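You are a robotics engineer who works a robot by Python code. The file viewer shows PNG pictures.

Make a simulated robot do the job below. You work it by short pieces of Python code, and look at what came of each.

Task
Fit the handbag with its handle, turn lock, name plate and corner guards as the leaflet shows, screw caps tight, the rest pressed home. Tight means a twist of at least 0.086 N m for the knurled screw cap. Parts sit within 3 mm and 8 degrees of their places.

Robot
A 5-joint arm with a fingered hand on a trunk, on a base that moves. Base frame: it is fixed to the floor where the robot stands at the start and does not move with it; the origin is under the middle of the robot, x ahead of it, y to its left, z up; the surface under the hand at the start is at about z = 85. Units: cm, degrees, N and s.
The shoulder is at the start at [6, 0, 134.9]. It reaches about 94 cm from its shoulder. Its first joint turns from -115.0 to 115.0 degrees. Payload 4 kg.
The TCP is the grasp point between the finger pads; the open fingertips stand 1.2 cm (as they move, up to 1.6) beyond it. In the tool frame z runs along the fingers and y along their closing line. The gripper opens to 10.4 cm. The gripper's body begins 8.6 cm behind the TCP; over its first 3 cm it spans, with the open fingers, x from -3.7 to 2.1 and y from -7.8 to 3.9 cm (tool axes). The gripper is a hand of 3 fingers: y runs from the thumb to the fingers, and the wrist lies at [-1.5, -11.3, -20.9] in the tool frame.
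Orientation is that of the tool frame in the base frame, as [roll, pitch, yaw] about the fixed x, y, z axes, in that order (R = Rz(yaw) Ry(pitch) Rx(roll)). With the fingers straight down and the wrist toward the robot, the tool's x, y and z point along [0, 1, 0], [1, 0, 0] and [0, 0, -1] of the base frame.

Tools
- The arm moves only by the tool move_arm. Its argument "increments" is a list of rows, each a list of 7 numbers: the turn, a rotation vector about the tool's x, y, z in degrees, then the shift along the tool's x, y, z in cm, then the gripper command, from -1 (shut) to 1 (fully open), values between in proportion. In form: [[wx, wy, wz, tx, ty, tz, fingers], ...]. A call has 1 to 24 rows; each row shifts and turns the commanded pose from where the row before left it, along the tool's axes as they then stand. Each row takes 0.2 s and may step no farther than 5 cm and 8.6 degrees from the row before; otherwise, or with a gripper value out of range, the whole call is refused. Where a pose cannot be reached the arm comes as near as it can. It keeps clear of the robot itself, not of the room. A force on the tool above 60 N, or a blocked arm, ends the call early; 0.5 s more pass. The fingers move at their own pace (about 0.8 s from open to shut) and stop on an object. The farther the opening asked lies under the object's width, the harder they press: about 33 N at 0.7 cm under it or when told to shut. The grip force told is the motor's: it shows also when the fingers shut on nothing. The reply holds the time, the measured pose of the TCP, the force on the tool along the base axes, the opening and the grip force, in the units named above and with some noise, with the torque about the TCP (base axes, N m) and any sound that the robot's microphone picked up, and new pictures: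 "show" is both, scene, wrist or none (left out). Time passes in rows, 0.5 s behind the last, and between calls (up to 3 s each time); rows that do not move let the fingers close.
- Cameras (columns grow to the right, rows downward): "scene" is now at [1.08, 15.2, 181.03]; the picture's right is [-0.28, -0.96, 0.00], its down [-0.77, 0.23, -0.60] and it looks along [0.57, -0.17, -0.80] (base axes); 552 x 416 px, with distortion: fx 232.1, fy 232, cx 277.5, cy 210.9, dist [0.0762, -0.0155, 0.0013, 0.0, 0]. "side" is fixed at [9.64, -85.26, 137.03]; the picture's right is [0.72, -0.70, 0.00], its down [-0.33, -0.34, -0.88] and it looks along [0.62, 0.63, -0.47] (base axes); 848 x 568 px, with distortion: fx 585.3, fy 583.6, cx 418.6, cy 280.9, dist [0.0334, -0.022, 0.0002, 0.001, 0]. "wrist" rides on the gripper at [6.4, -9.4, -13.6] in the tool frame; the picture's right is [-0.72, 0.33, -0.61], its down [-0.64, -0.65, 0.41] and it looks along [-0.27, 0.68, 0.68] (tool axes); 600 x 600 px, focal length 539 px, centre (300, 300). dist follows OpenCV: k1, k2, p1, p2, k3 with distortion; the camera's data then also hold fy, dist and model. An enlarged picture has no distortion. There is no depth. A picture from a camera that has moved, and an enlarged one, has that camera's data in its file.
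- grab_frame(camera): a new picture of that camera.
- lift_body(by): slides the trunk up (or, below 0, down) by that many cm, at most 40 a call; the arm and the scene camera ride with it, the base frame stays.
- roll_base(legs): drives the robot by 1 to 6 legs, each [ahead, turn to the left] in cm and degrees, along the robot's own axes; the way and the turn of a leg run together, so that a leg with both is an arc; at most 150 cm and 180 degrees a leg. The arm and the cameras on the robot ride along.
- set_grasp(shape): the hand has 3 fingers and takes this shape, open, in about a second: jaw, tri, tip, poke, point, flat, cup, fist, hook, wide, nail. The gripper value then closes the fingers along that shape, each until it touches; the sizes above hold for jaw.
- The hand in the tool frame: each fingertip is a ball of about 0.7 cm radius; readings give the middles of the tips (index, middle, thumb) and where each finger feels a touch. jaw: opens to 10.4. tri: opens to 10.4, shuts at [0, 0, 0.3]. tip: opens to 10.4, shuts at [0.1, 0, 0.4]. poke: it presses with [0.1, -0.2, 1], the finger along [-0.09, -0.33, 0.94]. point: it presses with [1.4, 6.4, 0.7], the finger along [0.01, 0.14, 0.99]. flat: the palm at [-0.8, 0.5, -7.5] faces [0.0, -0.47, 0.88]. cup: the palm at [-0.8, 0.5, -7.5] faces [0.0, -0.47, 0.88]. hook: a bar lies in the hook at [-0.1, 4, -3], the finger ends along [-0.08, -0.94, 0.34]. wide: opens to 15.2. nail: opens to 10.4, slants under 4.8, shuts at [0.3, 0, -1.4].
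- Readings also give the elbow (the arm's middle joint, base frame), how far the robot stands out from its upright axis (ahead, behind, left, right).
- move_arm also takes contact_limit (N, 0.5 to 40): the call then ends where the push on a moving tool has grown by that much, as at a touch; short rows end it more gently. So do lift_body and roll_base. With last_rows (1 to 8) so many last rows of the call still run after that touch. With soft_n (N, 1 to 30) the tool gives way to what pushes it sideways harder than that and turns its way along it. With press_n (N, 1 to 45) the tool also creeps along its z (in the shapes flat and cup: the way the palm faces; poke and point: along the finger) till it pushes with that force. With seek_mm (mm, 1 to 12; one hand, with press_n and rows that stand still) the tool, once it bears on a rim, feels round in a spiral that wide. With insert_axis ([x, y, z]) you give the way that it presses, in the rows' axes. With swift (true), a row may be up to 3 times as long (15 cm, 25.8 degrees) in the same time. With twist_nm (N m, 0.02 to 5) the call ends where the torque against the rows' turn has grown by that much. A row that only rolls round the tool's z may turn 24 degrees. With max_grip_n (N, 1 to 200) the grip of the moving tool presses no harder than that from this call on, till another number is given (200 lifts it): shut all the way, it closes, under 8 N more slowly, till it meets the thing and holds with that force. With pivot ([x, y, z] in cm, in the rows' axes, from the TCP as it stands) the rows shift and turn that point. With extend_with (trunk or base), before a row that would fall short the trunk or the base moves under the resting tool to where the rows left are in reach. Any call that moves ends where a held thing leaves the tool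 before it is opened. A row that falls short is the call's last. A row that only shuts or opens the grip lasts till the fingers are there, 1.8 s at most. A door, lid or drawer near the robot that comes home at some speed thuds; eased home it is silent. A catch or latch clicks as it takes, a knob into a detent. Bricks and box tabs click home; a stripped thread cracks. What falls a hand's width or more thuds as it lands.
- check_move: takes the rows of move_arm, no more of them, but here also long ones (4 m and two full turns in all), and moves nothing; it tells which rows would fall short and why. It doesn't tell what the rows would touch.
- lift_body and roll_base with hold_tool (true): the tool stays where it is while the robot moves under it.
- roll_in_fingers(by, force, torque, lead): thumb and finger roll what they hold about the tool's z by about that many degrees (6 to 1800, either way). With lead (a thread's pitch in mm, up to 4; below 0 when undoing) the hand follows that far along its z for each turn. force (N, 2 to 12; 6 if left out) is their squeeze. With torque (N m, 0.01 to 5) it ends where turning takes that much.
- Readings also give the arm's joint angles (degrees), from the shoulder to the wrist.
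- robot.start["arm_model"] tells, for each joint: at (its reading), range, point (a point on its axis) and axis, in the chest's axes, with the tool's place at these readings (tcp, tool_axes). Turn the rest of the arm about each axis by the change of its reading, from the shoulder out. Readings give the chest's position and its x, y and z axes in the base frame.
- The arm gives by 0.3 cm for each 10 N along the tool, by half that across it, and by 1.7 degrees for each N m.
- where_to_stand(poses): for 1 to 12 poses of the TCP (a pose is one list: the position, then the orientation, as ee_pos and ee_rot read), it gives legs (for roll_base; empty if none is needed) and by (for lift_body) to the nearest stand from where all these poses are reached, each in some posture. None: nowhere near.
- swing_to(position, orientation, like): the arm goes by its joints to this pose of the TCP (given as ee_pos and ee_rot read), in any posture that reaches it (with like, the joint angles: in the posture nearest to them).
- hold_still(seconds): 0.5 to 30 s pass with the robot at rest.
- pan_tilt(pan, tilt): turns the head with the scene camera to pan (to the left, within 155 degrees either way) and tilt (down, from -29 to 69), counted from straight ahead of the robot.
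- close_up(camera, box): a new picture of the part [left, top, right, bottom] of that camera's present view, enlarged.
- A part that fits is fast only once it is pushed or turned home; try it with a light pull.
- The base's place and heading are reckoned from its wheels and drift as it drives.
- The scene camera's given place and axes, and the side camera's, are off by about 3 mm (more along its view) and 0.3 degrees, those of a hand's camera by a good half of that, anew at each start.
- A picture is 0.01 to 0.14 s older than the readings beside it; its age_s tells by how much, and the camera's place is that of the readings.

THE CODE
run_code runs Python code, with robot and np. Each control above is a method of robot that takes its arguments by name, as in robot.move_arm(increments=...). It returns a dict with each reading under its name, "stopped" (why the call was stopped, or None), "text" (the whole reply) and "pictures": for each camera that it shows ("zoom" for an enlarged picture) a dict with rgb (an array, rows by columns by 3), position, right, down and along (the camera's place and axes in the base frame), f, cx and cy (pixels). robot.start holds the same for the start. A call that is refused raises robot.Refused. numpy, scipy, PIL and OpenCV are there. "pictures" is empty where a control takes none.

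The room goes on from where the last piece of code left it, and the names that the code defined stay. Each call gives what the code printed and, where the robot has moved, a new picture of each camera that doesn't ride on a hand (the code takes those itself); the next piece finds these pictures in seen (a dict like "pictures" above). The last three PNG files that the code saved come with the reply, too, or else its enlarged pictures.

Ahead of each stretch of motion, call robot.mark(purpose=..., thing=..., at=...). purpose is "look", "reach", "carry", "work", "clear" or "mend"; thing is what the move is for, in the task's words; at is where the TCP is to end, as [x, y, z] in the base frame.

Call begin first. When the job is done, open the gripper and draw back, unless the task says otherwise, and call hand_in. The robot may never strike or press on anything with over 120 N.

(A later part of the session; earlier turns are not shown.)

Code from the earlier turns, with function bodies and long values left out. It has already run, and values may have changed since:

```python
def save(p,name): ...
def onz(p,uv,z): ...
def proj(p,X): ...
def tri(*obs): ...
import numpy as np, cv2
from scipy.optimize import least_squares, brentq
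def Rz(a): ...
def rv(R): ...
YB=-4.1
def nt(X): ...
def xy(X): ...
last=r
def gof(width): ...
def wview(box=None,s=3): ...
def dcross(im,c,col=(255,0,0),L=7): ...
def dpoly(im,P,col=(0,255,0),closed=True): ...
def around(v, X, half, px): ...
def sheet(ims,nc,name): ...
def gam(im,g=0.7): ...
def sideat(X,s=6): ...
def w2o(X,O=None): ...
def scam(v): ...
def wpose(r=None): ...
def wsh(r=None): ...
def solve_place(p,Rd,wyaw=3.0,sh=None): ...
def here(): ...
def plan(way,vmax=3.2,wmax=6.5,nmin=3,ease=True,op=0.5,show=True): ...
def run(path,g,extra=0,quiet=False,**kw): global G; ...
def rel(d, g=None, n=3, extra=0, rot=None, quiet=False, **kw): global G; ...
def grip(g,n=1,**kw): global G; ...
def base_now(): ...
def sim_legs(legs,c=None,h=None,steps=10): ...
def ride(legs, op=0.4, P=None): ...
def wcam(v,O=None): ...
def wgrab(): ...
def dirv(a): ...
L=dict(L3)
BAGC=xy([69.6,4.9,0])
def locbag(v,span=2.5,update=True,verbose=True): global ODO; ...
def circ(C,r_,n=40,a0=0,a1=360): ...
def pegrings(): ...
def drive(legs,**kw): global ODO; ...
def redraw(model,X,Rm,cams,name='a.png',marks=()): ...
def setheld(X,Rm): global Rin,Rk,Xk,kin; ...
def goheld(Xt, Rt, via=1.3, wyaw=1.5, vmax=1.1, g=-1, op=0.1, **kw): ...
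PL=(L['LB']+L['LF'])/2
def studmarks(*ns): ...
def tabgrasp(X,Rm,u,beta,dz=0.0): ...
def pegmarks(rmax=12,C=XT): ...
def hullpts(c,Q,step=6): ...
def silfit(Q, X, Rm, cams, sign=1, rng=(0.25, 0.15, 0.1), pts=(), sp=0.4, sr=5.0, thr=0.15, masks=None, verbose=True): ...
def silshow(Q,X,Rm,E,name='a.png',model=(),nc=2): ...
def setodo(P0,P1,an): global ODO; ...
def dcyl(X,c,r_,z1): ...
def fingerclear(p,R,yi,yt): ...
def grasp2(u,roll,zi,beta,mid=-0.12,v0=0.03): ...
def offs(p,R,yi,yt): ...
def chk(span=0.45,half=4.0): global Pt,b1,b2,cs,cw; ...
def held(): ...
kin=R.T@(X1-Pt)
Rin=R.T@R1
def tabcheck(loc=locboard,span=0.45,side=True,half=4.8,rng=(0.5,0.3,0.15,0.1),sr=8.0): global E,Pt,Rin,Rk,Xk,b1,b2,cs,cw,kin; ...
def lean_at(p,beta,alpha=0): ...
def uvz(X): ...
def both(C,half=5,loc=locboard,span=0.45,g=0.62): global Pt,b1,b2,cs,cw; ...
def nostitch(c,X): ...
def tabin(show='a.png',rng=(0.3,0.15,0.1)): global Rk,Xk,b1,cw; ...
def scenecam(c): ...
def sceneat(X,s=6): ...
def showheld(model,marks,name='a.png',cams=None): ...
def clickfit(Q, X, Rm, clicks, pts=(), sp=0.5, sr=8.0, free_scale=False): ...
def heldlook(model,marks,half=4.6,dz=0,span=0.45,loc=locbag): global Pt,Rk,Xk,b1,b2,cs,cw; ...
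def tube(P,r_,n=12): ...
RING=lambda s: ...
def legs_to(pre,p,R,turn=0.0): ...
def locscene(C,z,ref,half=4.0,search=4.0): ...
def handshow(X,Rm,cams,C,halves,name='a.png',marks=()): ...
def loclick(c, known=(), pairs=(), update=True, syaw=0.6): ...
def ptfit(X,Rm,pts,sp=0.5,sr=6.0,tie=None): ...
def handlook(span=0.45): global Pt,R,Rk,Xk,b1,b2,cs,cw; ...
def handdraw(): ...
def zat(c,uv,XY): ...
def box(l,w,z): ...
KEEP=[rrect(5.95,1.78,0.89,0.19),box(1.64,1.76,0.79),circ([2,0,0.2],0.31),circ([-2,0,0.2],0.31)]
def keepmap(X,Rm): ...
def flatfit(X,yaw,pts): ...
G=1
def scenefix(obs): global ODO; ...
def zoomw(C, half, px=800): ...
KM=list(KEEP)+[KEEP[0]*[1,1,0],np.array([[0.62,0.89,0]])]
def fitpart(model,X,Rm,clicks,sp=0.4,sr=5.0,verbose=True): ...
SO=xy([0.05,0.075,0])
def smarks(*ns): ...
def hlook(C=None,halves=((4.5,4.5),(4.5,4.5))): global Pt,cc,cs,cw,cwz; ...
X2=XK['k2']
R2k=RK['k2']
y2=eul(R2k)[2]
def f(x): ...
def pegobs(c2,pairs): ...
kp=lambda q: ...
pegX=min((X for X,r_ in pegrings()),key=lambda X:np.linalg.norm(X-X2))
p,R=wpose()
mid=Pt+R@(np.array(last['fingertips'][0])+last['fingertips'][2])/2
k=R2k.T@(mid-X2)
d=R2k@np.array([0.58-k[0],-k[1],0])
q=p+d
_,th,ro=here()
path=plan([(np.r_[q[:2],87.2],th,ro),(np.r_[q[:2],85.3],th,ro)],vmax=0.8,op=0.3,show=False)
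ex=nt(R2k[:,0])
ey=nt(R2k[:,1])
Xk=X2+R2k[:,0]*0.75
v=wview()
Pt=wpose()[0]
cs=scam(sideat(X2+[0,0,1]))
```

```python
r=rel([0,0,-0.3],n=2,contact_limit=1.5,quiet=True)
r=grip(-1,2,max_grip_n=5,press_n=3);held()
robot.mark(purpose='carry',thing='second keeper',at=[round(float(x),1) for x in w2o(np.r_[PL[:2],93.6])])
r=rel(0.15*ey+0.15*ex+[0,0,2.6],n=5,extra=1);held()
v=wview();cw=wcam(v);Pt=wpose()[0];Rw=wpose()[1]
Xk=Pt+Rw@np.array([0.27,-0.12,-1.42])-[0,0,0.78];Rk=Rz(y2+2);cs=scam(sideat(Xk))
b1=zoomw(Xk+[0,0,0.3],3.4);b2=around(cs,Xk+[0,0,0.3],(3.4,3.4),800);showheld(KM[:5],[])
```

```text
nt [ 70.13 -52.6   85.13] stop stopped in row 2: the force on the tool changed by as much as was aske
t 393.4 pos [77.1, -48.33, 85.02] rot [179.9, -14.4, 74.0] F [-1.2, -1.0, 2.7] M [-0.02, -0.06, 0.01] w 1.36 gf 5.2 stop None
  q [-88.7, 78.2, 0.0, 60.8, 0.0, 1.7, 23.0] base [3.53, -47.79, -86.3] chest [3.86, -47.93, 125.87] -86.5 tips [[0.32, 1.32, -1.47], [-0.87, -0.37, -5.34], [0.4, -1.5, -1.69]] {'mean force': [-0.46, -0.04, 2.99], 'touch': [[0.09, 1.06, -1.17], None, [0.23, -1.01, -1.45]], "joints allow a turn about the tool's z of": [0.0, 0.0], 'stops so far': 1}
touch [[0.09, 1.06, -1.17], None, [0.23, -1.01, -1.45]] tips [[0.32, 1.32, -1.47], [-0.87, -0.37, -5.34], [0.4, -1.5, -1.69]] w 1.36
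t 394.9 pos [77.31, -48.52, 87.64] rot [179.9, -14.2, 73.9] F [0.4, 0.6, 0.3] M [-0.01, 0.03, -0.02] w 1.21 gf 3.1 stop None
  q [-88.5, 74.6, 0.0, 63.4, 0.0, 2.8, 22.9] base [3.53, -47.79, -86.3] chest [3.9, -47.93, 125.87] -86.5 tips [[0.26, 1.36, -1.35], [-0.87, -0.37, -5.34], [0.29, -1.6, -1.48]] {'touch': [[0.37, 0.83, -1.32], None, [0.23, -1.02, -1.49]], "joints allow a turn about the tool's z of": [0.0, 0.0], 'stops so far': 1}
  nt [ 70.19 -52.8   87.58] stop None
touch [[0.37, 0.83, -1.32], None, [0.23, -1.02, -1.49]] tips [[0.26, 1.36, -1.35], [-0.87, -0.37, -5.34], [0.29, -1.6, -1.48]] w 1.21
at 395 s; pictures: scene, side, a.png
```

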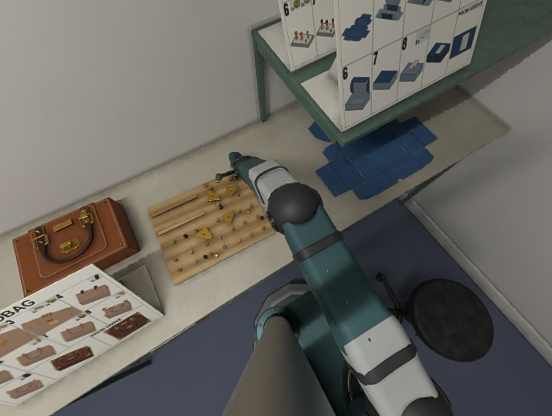

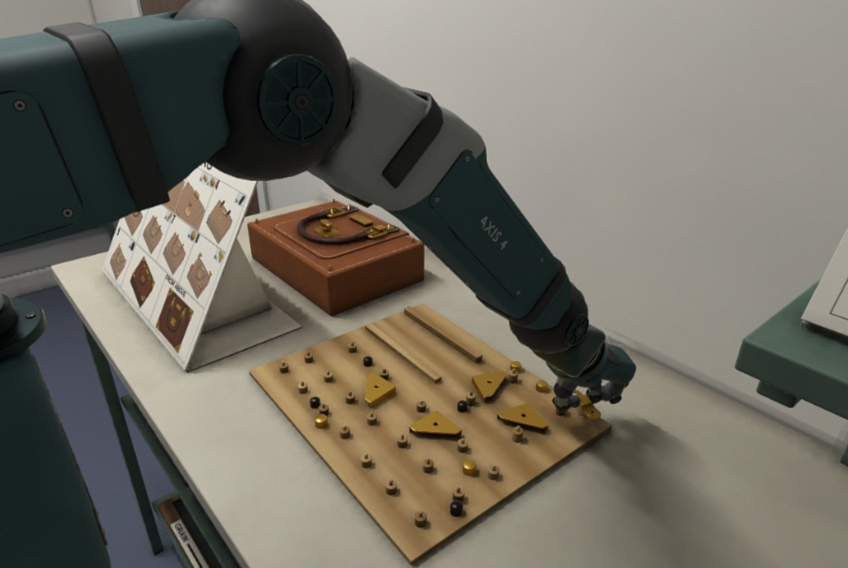

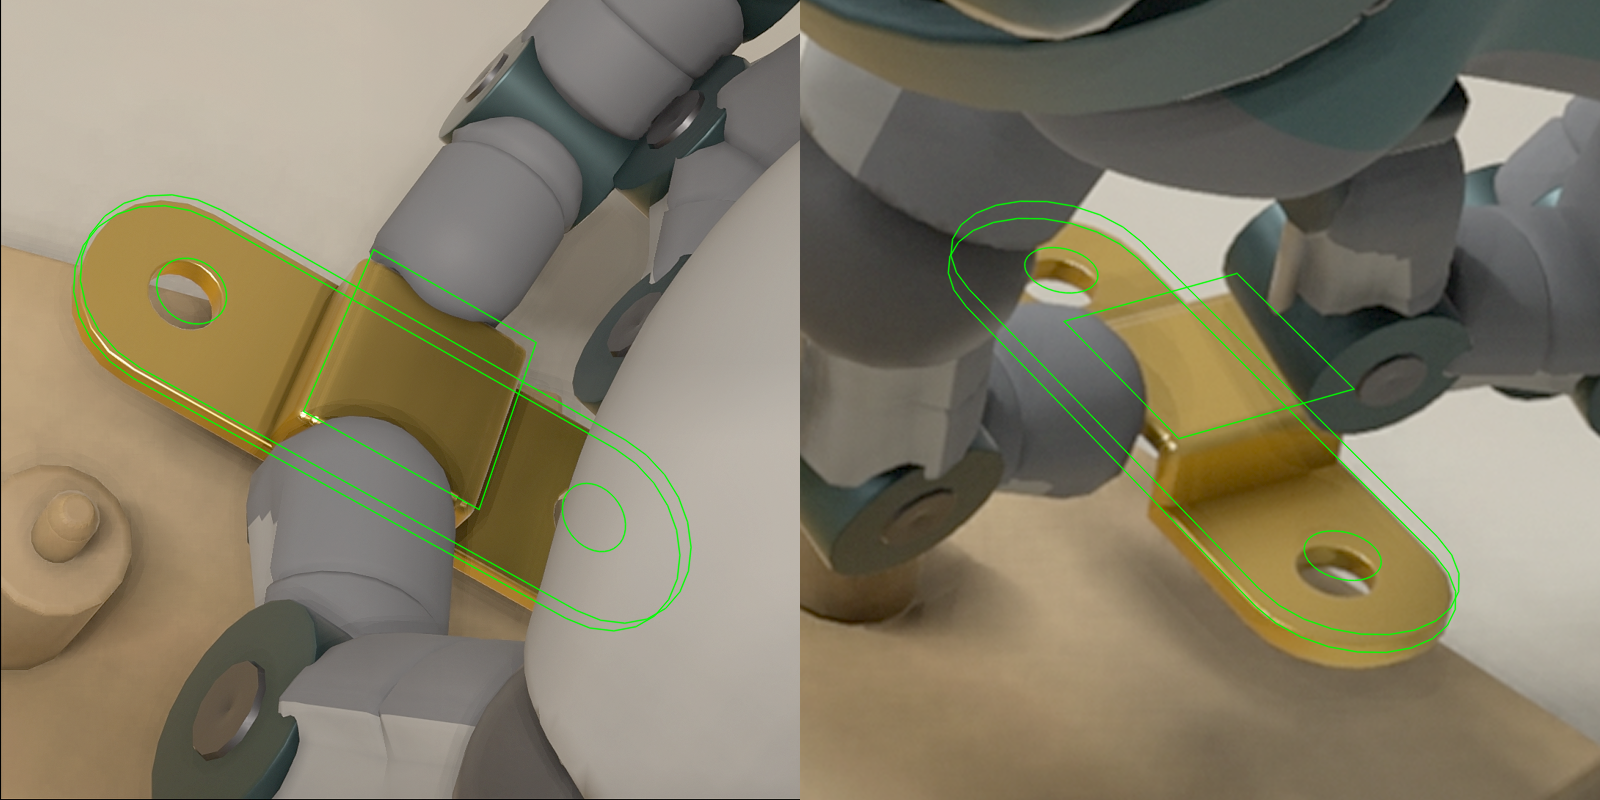

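```python
X_,R_=ptfit(Xk,Rk,[(b1,(-2,0,0.2),(186,294)),(b2,(2,0,0.2),(537,571)),(b2,(-2,0,0.2),(263,283)),(b2,(0.62,-0.89,0),(349,520)),(b1,(0.82,0.89,0.79),(527,347)),(b1,(-0.82,0.89,0.79),(366,259))])
setheld(X_,R_);print(kin,rv(Rin));g0=wgrab()['rgb']
sh,h=wsh();p,th,ro=here()
pc=sh+dirv(h+97)*58;pc[2]=118
path=plan([(p+[0,0,4],th,ro),(pc,th,ro)],vmax=3.6,op=0.2)
r=run(path,-1);held()
g1=wgrab()['rgb'];sheet([cv2.resize(gam(g[290:490,190:390]),(600,600),interpolation=cv2.INTER_CUBIC) for g in (g0,g1)],2,'a.png')
c0,h0=base_now();print(c0,h0)
s=least_squares(lambda x:sim_legs([[x[0],x[1]-h0],[x[0],-90-x[1]]])[-1][0]-[-6.5,41.5],[-44,-86]);legs=[[s.x[0],s.x[1]-h0],[s.x[0],-90-s.x[1]],[-56.5,-90]]
ride(legs,0.2);print([(c.round(1),round(h_,1)) for c,h_ in sim_legs(legs,steps=2)])
```

```text
ptfit res [-0.01  0.01  0.01  0.01 -0.01  0.01 -0.   -0.02  0.    0.02  0.01 -0.03] -> at [ 70.09 -52.84  88.05] euler [   3.18    0.2  -109.18]
[ 0.05 -0.08 -0.47] [  2.11 165.94  -4.41]
rows 12 clear {'fore': 40.2, 'upper': 46.6, 'hand': 38.6, 'cam': 35.2, 'tip': 36.3, 'fing': 36.8} qmin [-94.  19.  65.   4.  23.  47.] qmax [-88.5  72.4 108.3  13.3  22.9  62.6]
t 397.7 pos [61.19, -43.37, 118.13] rot [179.8, -14.4, 79.6] F [0.2, -0.4, -0.4] M [-0.03, -0.01, 0.0] w 1.28 gf 2.9 stop None
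  q [-94.2, 19.1, 0.0, 108.9, 0.0, 12.5, 23.1] base [3.53, -47.79, -86.3] chest [3.9, -47.93, 125.87] -86.5 tips [[0.26, 1.36, -1.35], [-0.94, -0.34, -5.58], [0.23, -1.57, -1.48]] {'touch': [[0.31, 0.87, -1.25], None, [0.2, -0.93, -1.57]], "joints allow a turn about the tool's z of": [0.0, 0.0], 'stops so far': 1}
  nt [ 54.55 -46.49 118.06] err [-0.11 -0.04  0.06] rot err [ 0.09 -0.24 -0.16]
touch [[0.31, 0.87, -1.25], None, [0.2, -0.93, -1.57]] tips [[0.26, 1.36, -1.35], [-0.94, -0.34, -5.58], [0.23, -1.57, -1.48]] w 1.28
[ -2.91 -46.88] -90.63586344135385
legs [[-44.2, 5.6], [-44.2, -5.0], [-56.5, -90.0]] end base [29.48 77.48] -180.0 tcp [ 30.51  20.03 118.06] clear {'fore': 23.6, 'upper': 47.4, 'hand': 11.4, 'cam': 19.9, 'tip': 4.9, 'fing': 8.5}
[(array([ -2.9, -46.9]), np.float64(-90.6)), (array([ -3.2, -24.8]), np.float64(-87.8)), (array([-4.6, -2.7]), np.float64(-85.0)), (array([-6. , 19.4]), np.float64(-87.5)), (array([-6.5, 41.5]), np.float64(-90.0)), (array([ 4.3, 67.6]), np.float64(-135.0)), (array([30.4, 78.4]), np.float64(-180.0))]
at 398 s; pictures: scene, side, a.png
```

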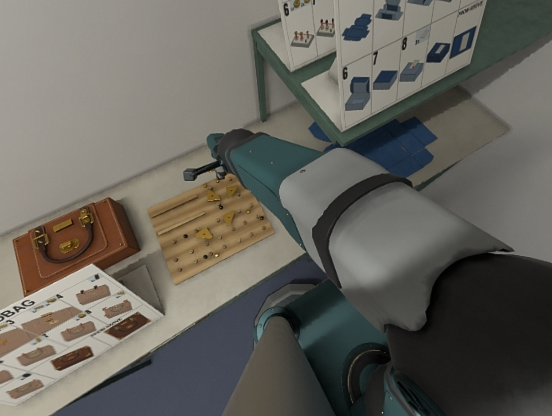

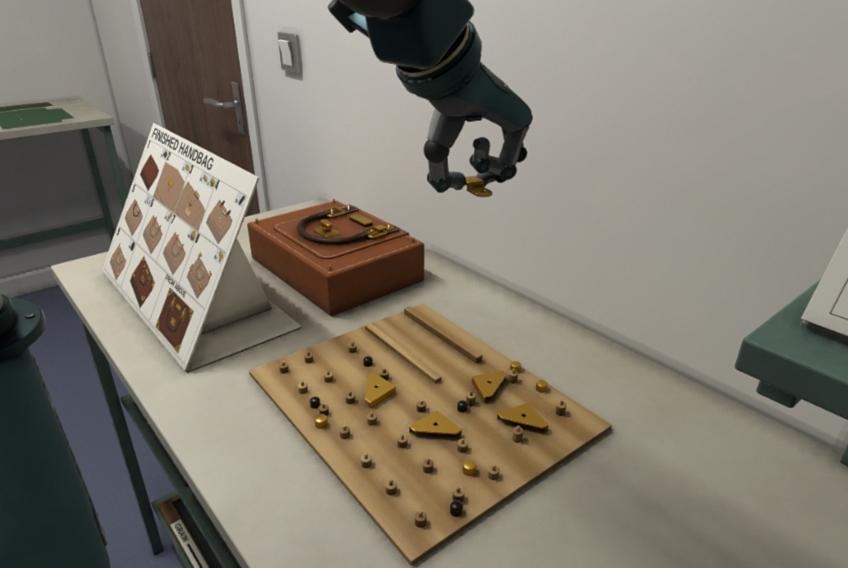

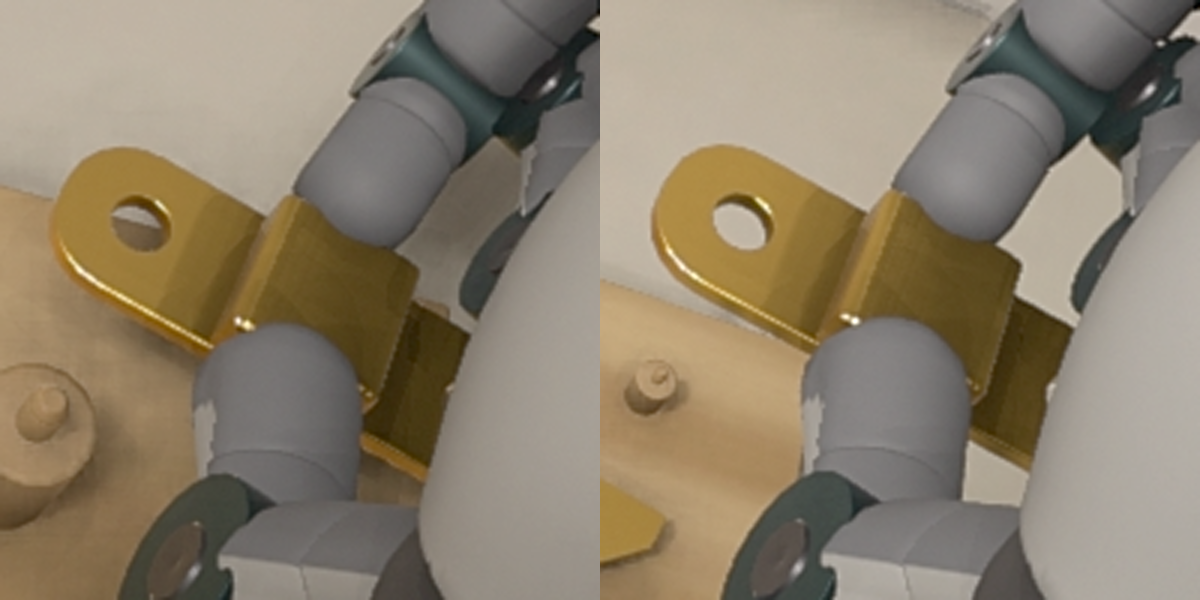

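```python
r=drive(legs);held()
c=sceneat(BAGC+[0,0,93.3]);c2=sceneat(xy([57,-42,86]))
im=gam(c['rgb'],0.7)
for n_ in ('LB','LF','RB','RF','cBL','cBR','cFR'): dcross(im,proj(c,L[n_]),(0,255,0),5)
im2=gam(c2['rgb'],0.7)
for X,r_ in pegrings(): dpoly(im2,proj(c2,circ(X,r_)))
sheet([im,im2],2,'a.png');print(im.shape,im2.shape)
```

```text
t 407.0 pos [33.24, 21.0, 118.01] rot [-179.9, -14.4, -7.8] F [-0.3, -0.3, -0.3] M [0.03, -0.01, -0.03] w 1.24 gf 2.9 stop None
  q [-94.2, 19.2, 0.0, 108.9, 0.0, 12.6, 23.1] base [26.03, 77.57, -173.6] chest [25.85, 77.95, 125.91] -173.7 tips [[0.26, 1.36, -1.35], [-0.89, -0.21, -5.4], [0.23, -1.57, -1.49]] {'touch': [[0.3, 0.74, -1.27], None, [0.25, -0.95, -1.56]], 'stops so far': 1, 'cut short': 'leg 3'}
  base [28.84 80.19] -179.05622687536703 tcp [ 30.83  22.81 117.96]
touch [[0.3, 0.74, -1.27], None, [0.25, -0.95, -1.56]] tips [[0.26, 1.36, -1.35], [-0.89, -0.21, -5.4], [0.23, -1.57, -1.49]] w 1.24
(483, 552, 3) (481, 553, 3)
at 407 s; pictures: scene, side, a.png
```

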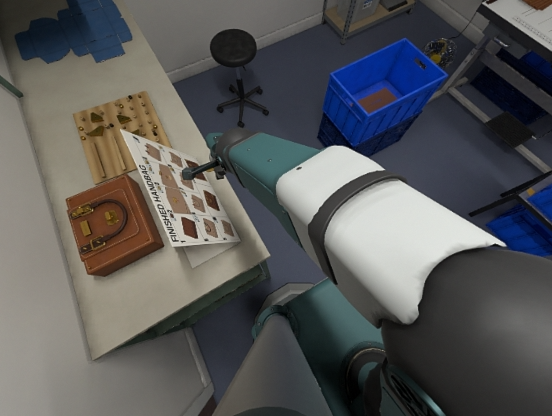

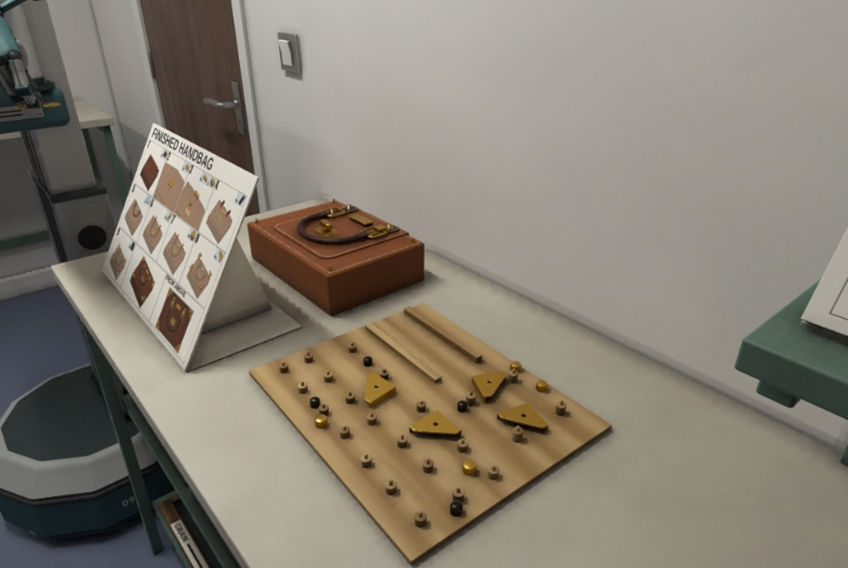

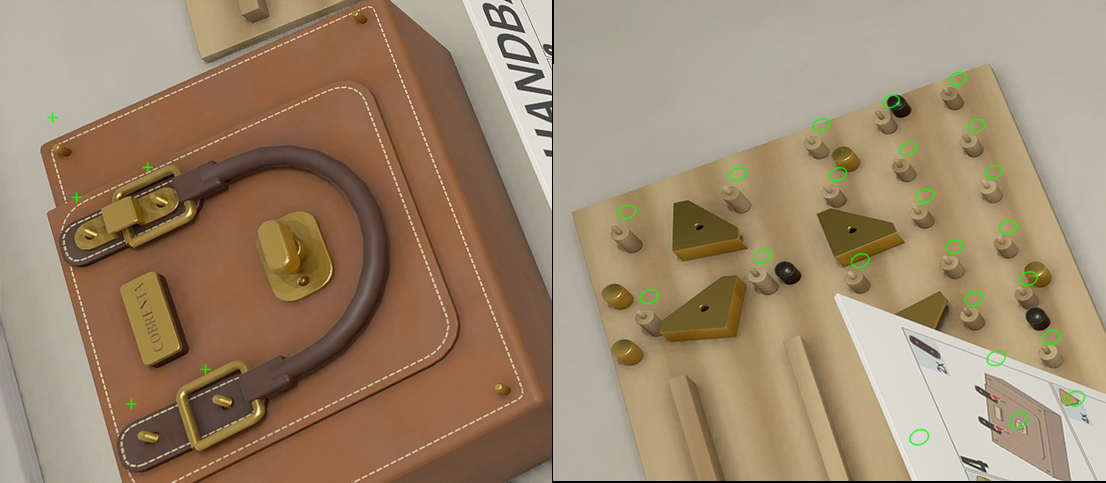

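```python
known=[(L['cBR'],(57,148)),(L['cFR'],(357,15)),(L['RB'],(85,230)),(L['RF'],(155,197)),(L['LB'],(142,434)),(L['LF'],(217,398))]
scenefix([(c,X,uv) for X,uv in known]+pegobs(c2,[((g[0]-553,g[1]),(a[0]-553,a[1])) for g,a in (((958,78),(950,94)),((738,174),(733,194)),((1009,228),(1003,242)),((649,297),(645,317)))]))
c0,h0=base_now()
s=least_squares(lambda x:sim_legs([[x[0],x[1]]])[-1][0]-[57.2,75.0],[-26,-15]);d,a=s.x
legs=[[d,a],[0,-157-(h0+a)]];q,Rq,shq,hq=ride(legs,0.2)
Rt=Rz(YB+179.7);Xt=np.r_[PL[:2],94.3]
Rd=Rt@Rin.T;pd=Xt-Rd@kin;R2,th2,ro2,e=solve_place(pd,Rd,5,sh=shq);print(th2,ro2,nt(e))
r=drive(legs);held()
v=wview();cw,Pt=locbag(v,2.5);print(nt(wpose()[0]),base_now())
im=gam(cw['rgb'],0.7)
for n_ in ('LB','LF','RB','RF','cBL','cBR','cFR'): dcross(im,proj(cw,L[n_]),(0,255,0),12)
save(cv2.resize(im,(900,900),interpolation=cv2.INTER_AREA),'b.png')
```

```text
res [0.1, 0.07, 0.24, 0.14, 0.08, 0.05, 0.12, 0.17, 0.24, 0.14] an -1.08
(array([30.33, 79.06]), np.float64(-180.13850184196698))
legs [[-27.3, -16.9], [0.0, 40.0]] end base [57.2 75. ] -157.0 tcp [ 80.59  22.56 117.96] clear {'fore': 22.2, 'upper': 36.7, 'hand': 11.3, 'cam': 19.3, 'tip': 4.8, 'fing': 8.4}
36.15468188039155 25.999887849910447 [ 0.38 -1.07  0.03]
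t 410.9 pos [81.66, 26.72, 117.91] rot [179.9, -14.4, 14.7] F [-0.3, -0.9, -0.4] M [0.01, -0.05, -0.04] w 1.34 gf 2.7 stop None
  q [-94.2, 19.2, 0.0, 108.8, 0.0, 12.6, 23.1] base [53.16, 76.68, -151.5] chest [53.15, 76.69, 125.97] -151.28 tips [[0.26, 1.36, -1.35], [-0.82, -0.29, -5.29], [0.31, -1.63, -1.57]] {'touch': [[0.28, 0.78, -1.31], None, [0.27, -0.98, -1.54]], 'stops so far': 1}
  base [57.99 74.63] -157.41027754472518 tcp [ 80.99  21.93 117.98]
touch [[0.28, 0.78, -1.31], None, [0.27, -0.98, -1.54]] tips [[0.26, 1.36, -1.35], [-0.82, -0.29, -5.29], [0.31, -1.63, -1.57]] w 1.34
locbag n 92 of 158 rms 0.015 shift [-1.15 -0.35  0.04] rot [ 0.06 -0.05 -0.39]
[ 79.84  21.58 117.98] (array([57.2 , 74.44]), np.float64(-157.80108706958154))
at 411 s; pictures: scene, side, b.png
```

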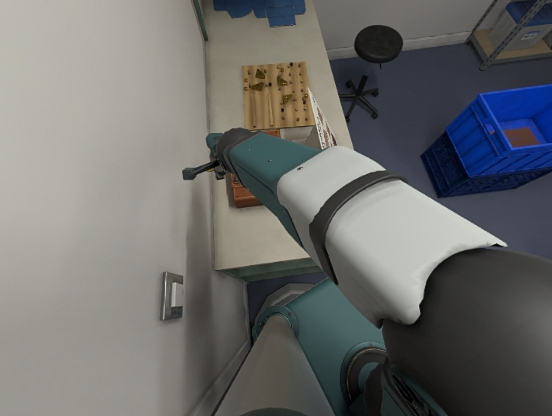

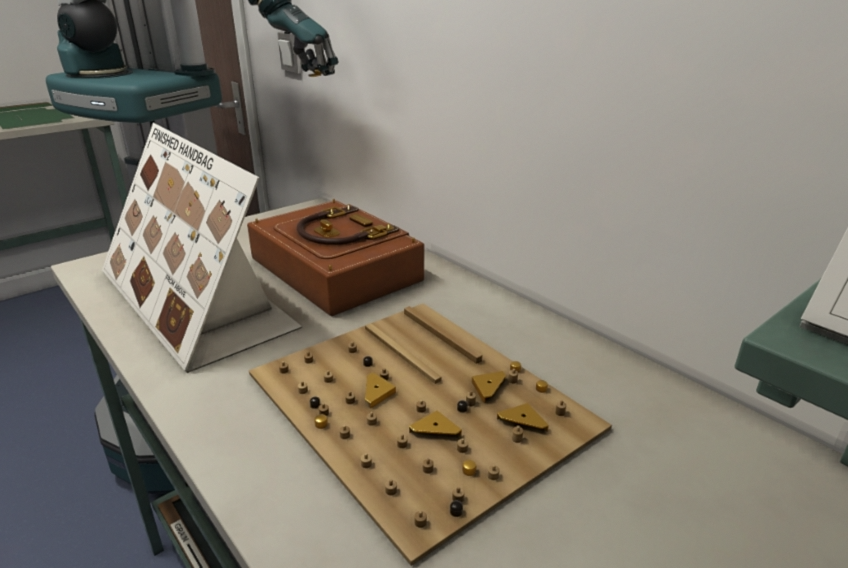

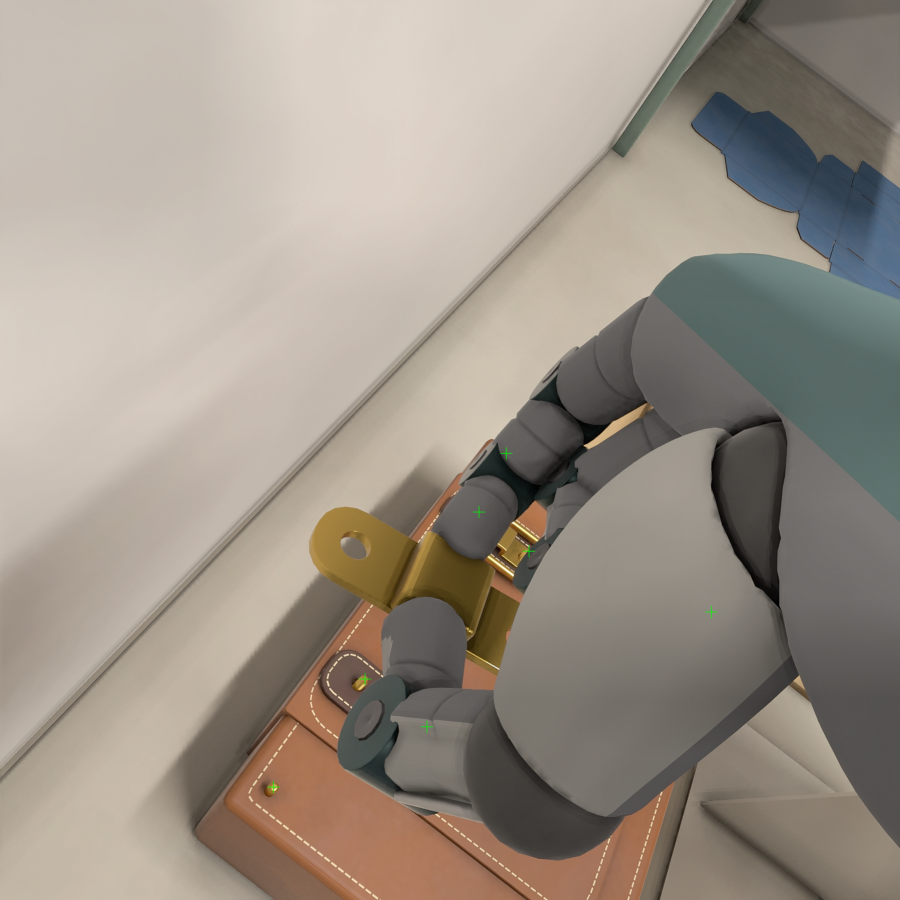

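```python
sh,h=wsh();Xt=np.r_[(PL+SO)[:2],96.8]
Rd=Rt@Rin.T;pd=Xt-Rd@kin;R2,th2,ro2,e=solve_place(pd,Rd,5);pd=Xt-R2@kin;print(th2,ro2,nt(e))
path=plan([(pd+xy([0.5,1.5,5]),th2,ro2),(pd,th2,ro2)],vmax=3.0,op=0.2)
r=run(path,-1,extra=1);held()
heldlook(KM[:5],smarks('LB','LF'),3.6,-0.6,span=0.8)
b1=zoomw(Xk+[0,0,-0.6],3.6);showheld(KM[:5],smarks('LB','LF'));sheet([gam(b1['rgb'],0.62),gam(b2['rgb'],0.62)],2,'b.png')
```

```text
36.14780464426433 26.26706570362052 [ 0.44 -1.21  0.04]
rows 10 clear {'fore': 16.0, 'upper': 28.3, 'hand': 16.6, 'cam': 24.7, 'tip': 26.8, 'fing': 23.4} qmin [-94.  21.  91.   0.  23.  47.] qmax [-87.3  53.  108.   12.3  26.3  54.1]
t 413.2 pos [79.06, 16.44, 96.34] rot [-176.1, -15.0, 4.2] F [-0.2, 0.5, 1.0] M [0.0, 0.01, 0.0] w 1.34 gf 3.1 stop None
  q [-87.3, 53.2, 0.0, 90.8, 0.0, 0.1, 26.2] base [53.16, 76.68, -151.5] chest [53.17, 76.67, 125.97] -151.29 tips [[0.26, 1.36, -1.35], [-0.82, -0.29, -5.29], [0.31, -1.63, -1.57]] {'touch': [[0.36, 0.81, -1.34], None, [0.3, -0.95, -1.49]], "joints allow a turn about the tool's z of": [0.0, 0.0], 'stops so far': 1}
  nt [76.11 11.71 96.32] err [-0.02 -0.   -0.01] rot err [0.19 0.11 0.02]
touch [[0.36, 0.81, -1.34], None, [0.3, -0.95, -1.49]] tips [[0.26, 1.36, -1.35], [-0.82, -0.29, -5.29], [0.31, -1.63, -1.57]] w 1.34
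locbag n 103 of 185 rms 0.017 shift [-0.03 -0.07  0.08] rot [ 0.15 -0.04 -0.  ]
part at [76.   11.69 96.87] [ -0.62   1.09 179.75]
at 413 s; pictures: scene, side, a.png, b.png
```

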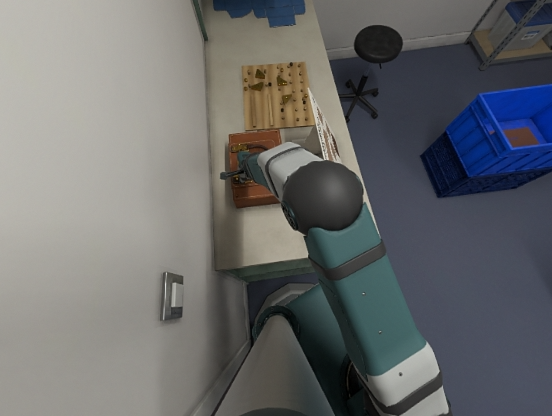

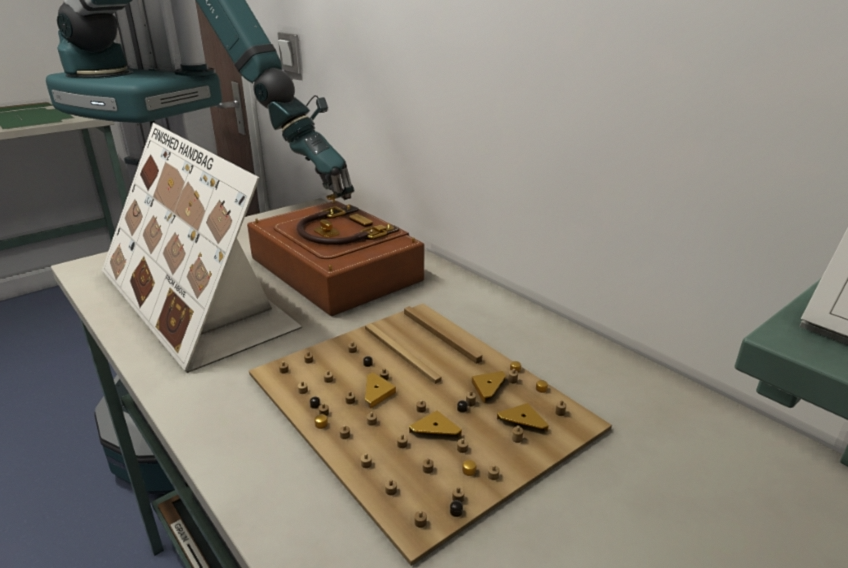

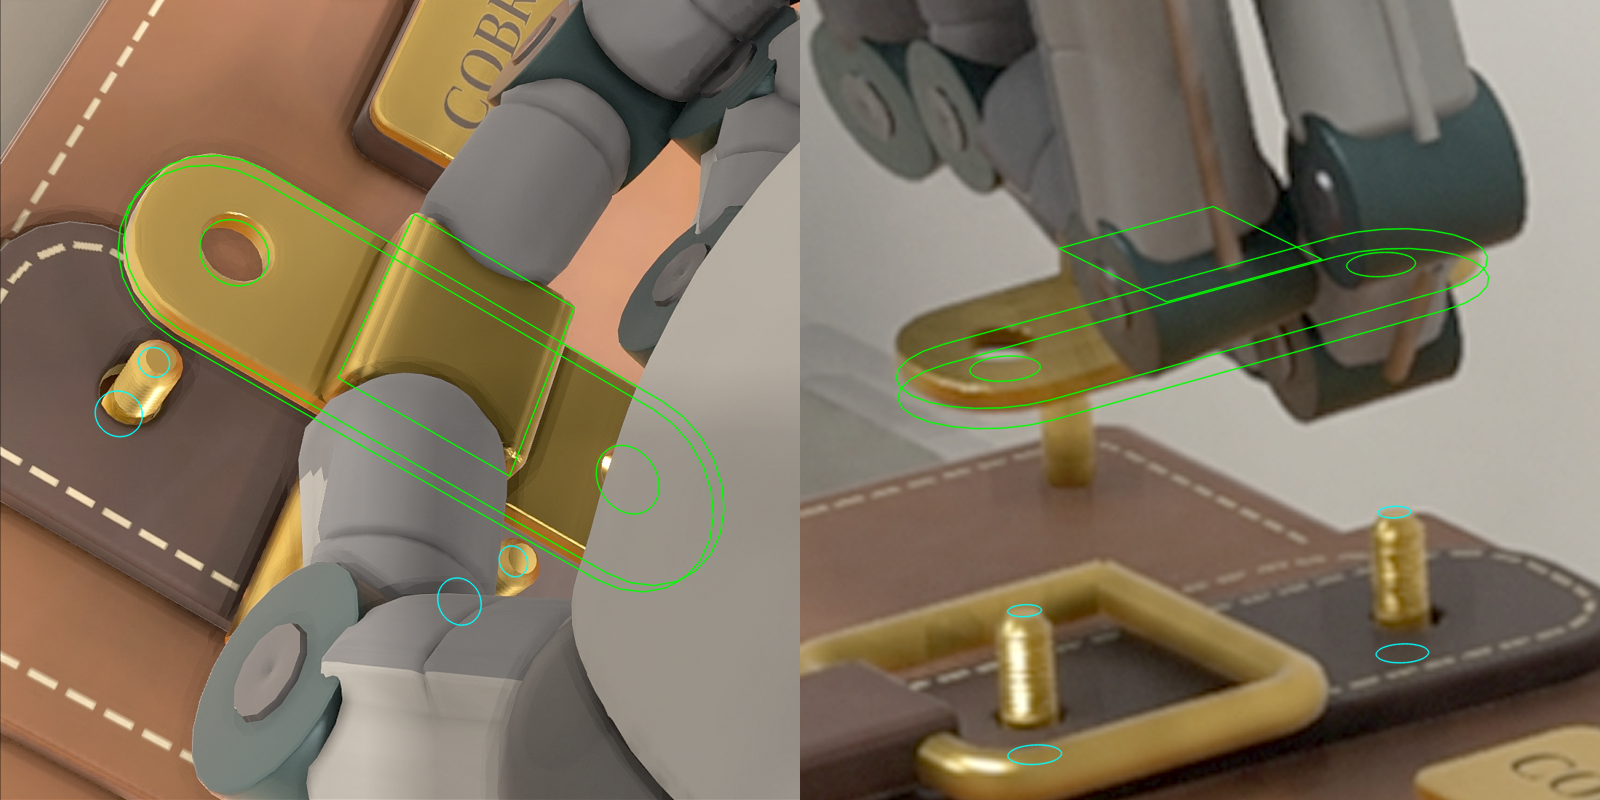

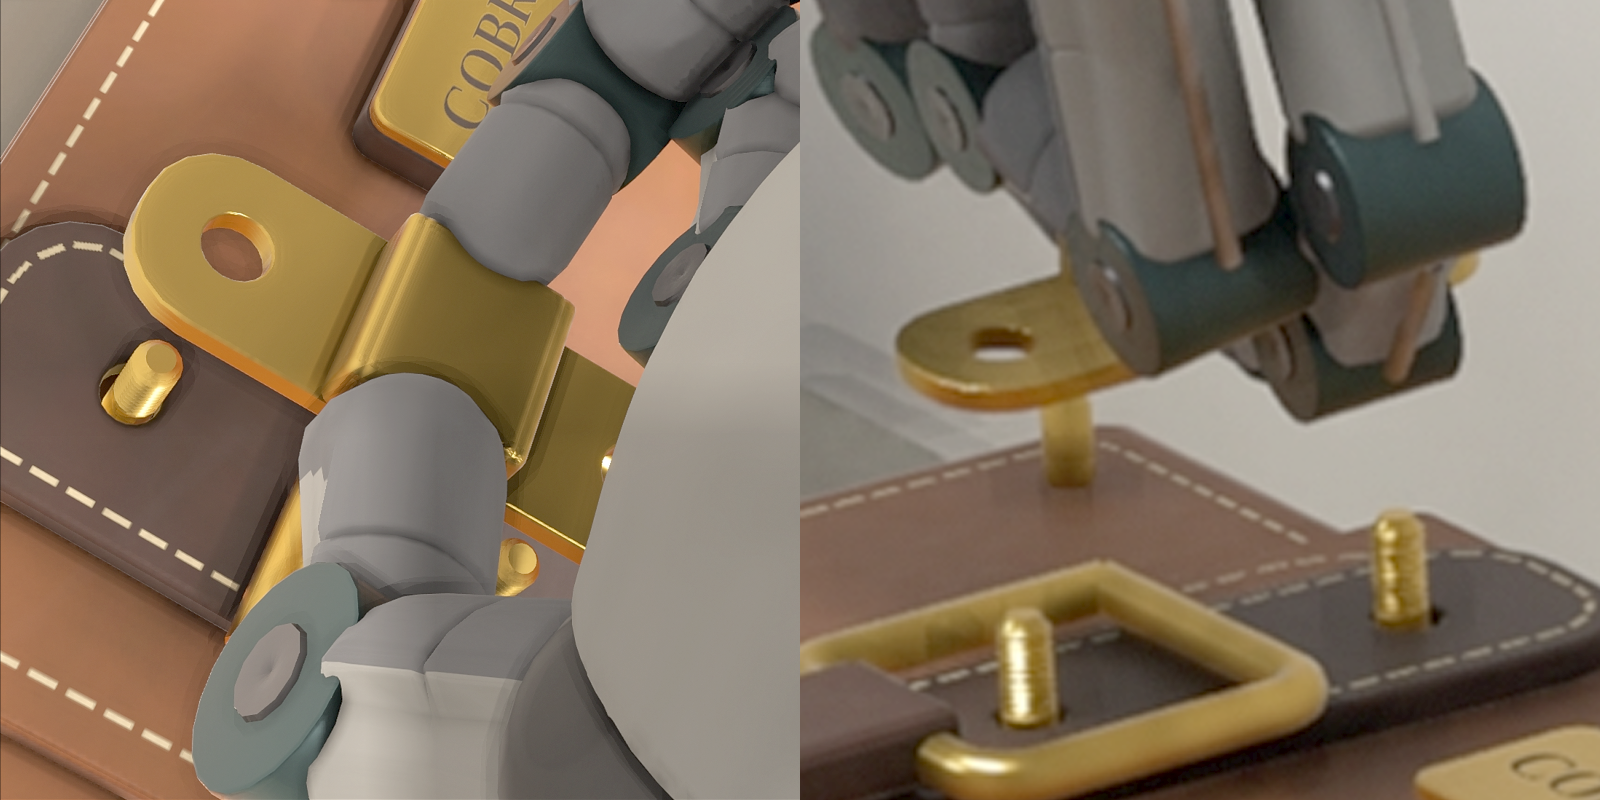

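```python
cl=[(b1,0,[(212,153),(255,163),(320,200),(384,238),(566,346),(633,386),(175,160)]),(b1,4,[(152,315),(220,355),(312,412),(507,523),(580,563),(123,250)]),
(b1,3,[(201,245),(232,212),(275,255),(245,282)]),(b1,2,[(602,465)]),
(b2,2,[(169,346),(200,329),(237,340),(205,359)]),(b2,0,[(130,315),(200,291),(255,278),(97,350)]),(b2,4,[(130,400),(200,410),(300,391),(335,379),(664,286)])]
X_,R_=ptfit(Xk,Rk,[(b1,(-2,0,0.2),(238,247)),(b2,(2,0,0.2),(203,344)),(b1,(0.82,0.89,0.79),(574,303)),(b1,(-0.82,0.89,0.79),(421,212)),(b1,(0.82,-0.89,0.79),(521,468))])
X_,R_=fitpart(KM,X_,R_,cl)
redraw(KM[:5],X_,R_,(b1,b2),marks=smarks('LB','LF'))
print('holes',nt(X_+R_@[2,0,0]),nt(X_+R_@[-2,0,0]),'tips in keeper',[(R_.T@(Pt+wpose()[1]@np.array(f)-X_)).round(2) for f in last['fingertips']])
SB=tri((b1,(161,357)),(b2,(598,513)));SF=tri((b1,(520,557)),(b2,(226,612)));print(nt(SB[0]),SB[1],nt(SF[0]),SF[1],nt(onz(b1,(161,357),94.7)),nt(onz(b1,(520,557),94.7)))
```

```text
ptfit res [-0.01  0.   -0.02  0.01  0.04 -0.   -0.03 -0.04 -0.01  0.01] -> at [76.02 11.79 97.09] euler [ -4.74   1.83 180.  ]
fit shift [ 0.01 -0.01 -0.01] rot [ 1.52  0.77 -0.46] rms cm 0.019 -> at [76.03 11.78 97.07] euler [ -6.26   1.05 179.5 ]
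holes [74.03 11.8  97.04] [78.03 11.76 97.11] tips in keeper [array([0.05, 1.51, 0.77]), array([ 2.03, -0.32,  4.26]), array([ 0.02, -1.49,  0.87])]
[78.01 11.67 94.72] [0.014400278493558391, 0.014400278493561321] [74.03 11.7  94.72] [0.012627434959303817, 0.01262743495930085] [78.   11.67 94.7 ] [74.01 11.69 94.7 ]
at 413 s; pictures: a.png
```

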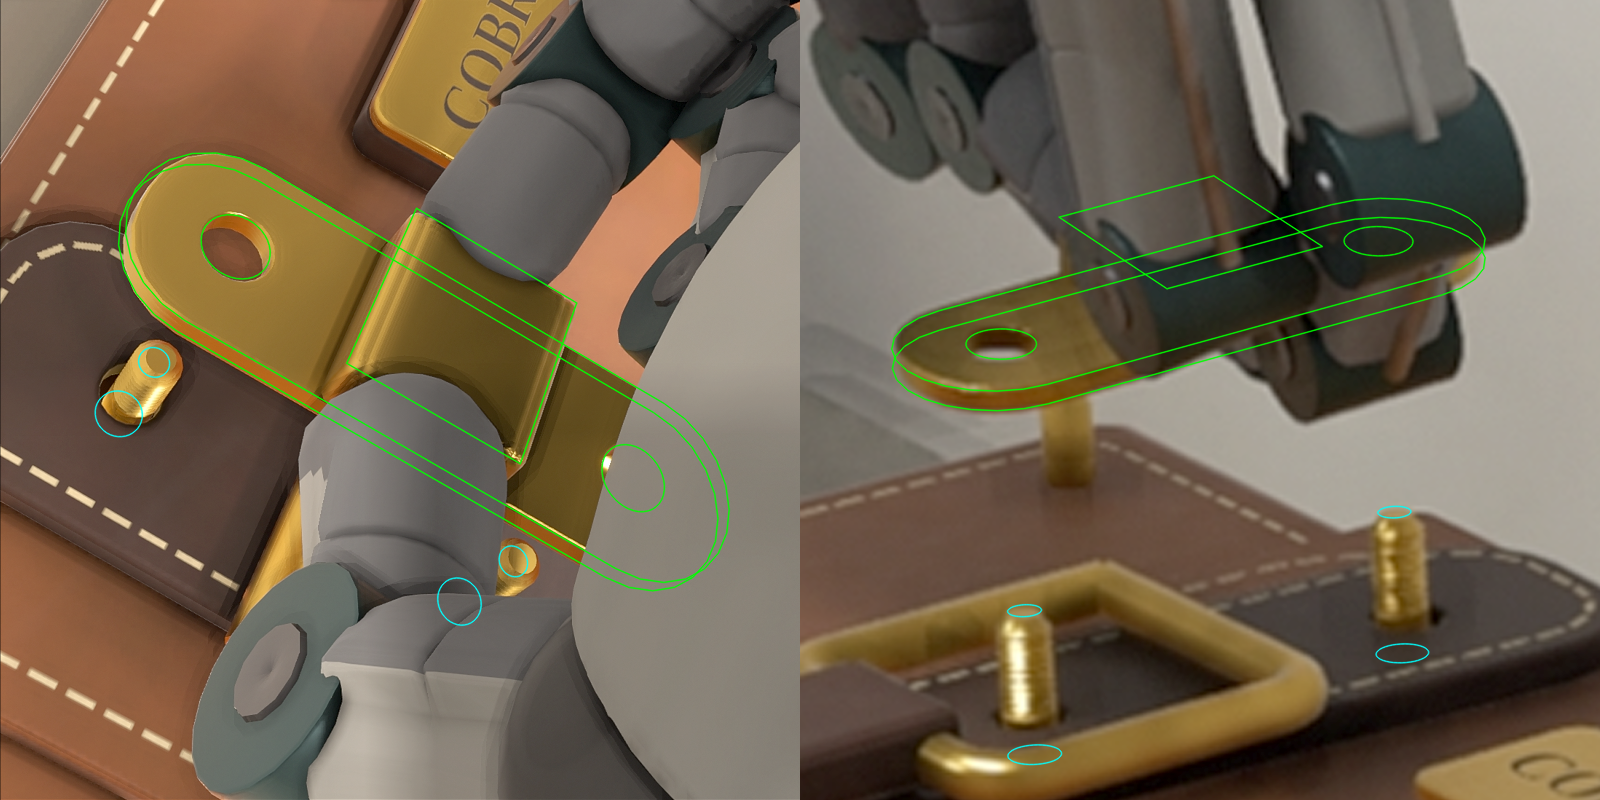

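```python
setheld(X_,R_);SO=xy([0.01,-0.01,0]);Rt=Rz(YB+179.6)
r=goheld(xy([76.015,11.68,95.05]),Rt,via=0,wyaw=6,vmax=0.7,contact_limit=2.0)
heldlook(KM[:5],smarks('LB','LF'),3.4,0,span=0.45)
b1=zoomw(Xk,3.4);showheld(KM[:5],smarks('LB','LF'));print('holes',nt(Xk+Rk@[2,0,0]),nt(Xk+Rk@[-2,0,0]))
```

```text
left over (n,t,z deg) [ 1.09 -2.9   0.07]
rows 4 clear {'fore': 14.4, 'upper': 27.4, 'hand': 15.5, 'cam': 24.3, 'tip': 29.6, 'fing': 24.0} qmin [-87.  53.  91. -10.  26.  53.] qmax [-87.2  55.3  93.3  -1.3  26.2  53.9]
t 414.6 pos [79.14, 16.43, 94.28] rot [178.5, -17.0, 5.7] F [0.1, -0.1, -0.2] M [-0.02, -0.04, 0.02] w 1.34 gf 2.8 stop None
  q [-87.2, 55.4, 0.0, 93.7, 0.0, -10.6, 26.1] base [53.15, 76.68, -151.5] chest [53.17, 76.68, 125.97] -151.28 tips [[0.26, 1.36, -1.35], [-0.82, -0.29, -5.29], [0.31, -1.63, -1.57]] {'touch': [[0.25, 0.83, -1.34], None, [0.28, -0.97, -1.5]], "joints allow a turn about the tool's z of": [0.0, 0.0], 'stops so far': 1}
  nt [76.09 11.55 94.33] err [0.   0.07 0.02] rot err [-0.13 -0.01 -0.01]
locbag n 80 of 162 rms 0.014 shift [-0.08 -0.05  0.03] rot [ 0.13 -0.04  0.08]
part at [75.93 11.7  95.01] [ -0.99   2.91 179.75]
holes [73.94 11.71 94.91] [77.93 11.69 95.12]
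at 415 s; pictures: scene, side, a.png
```

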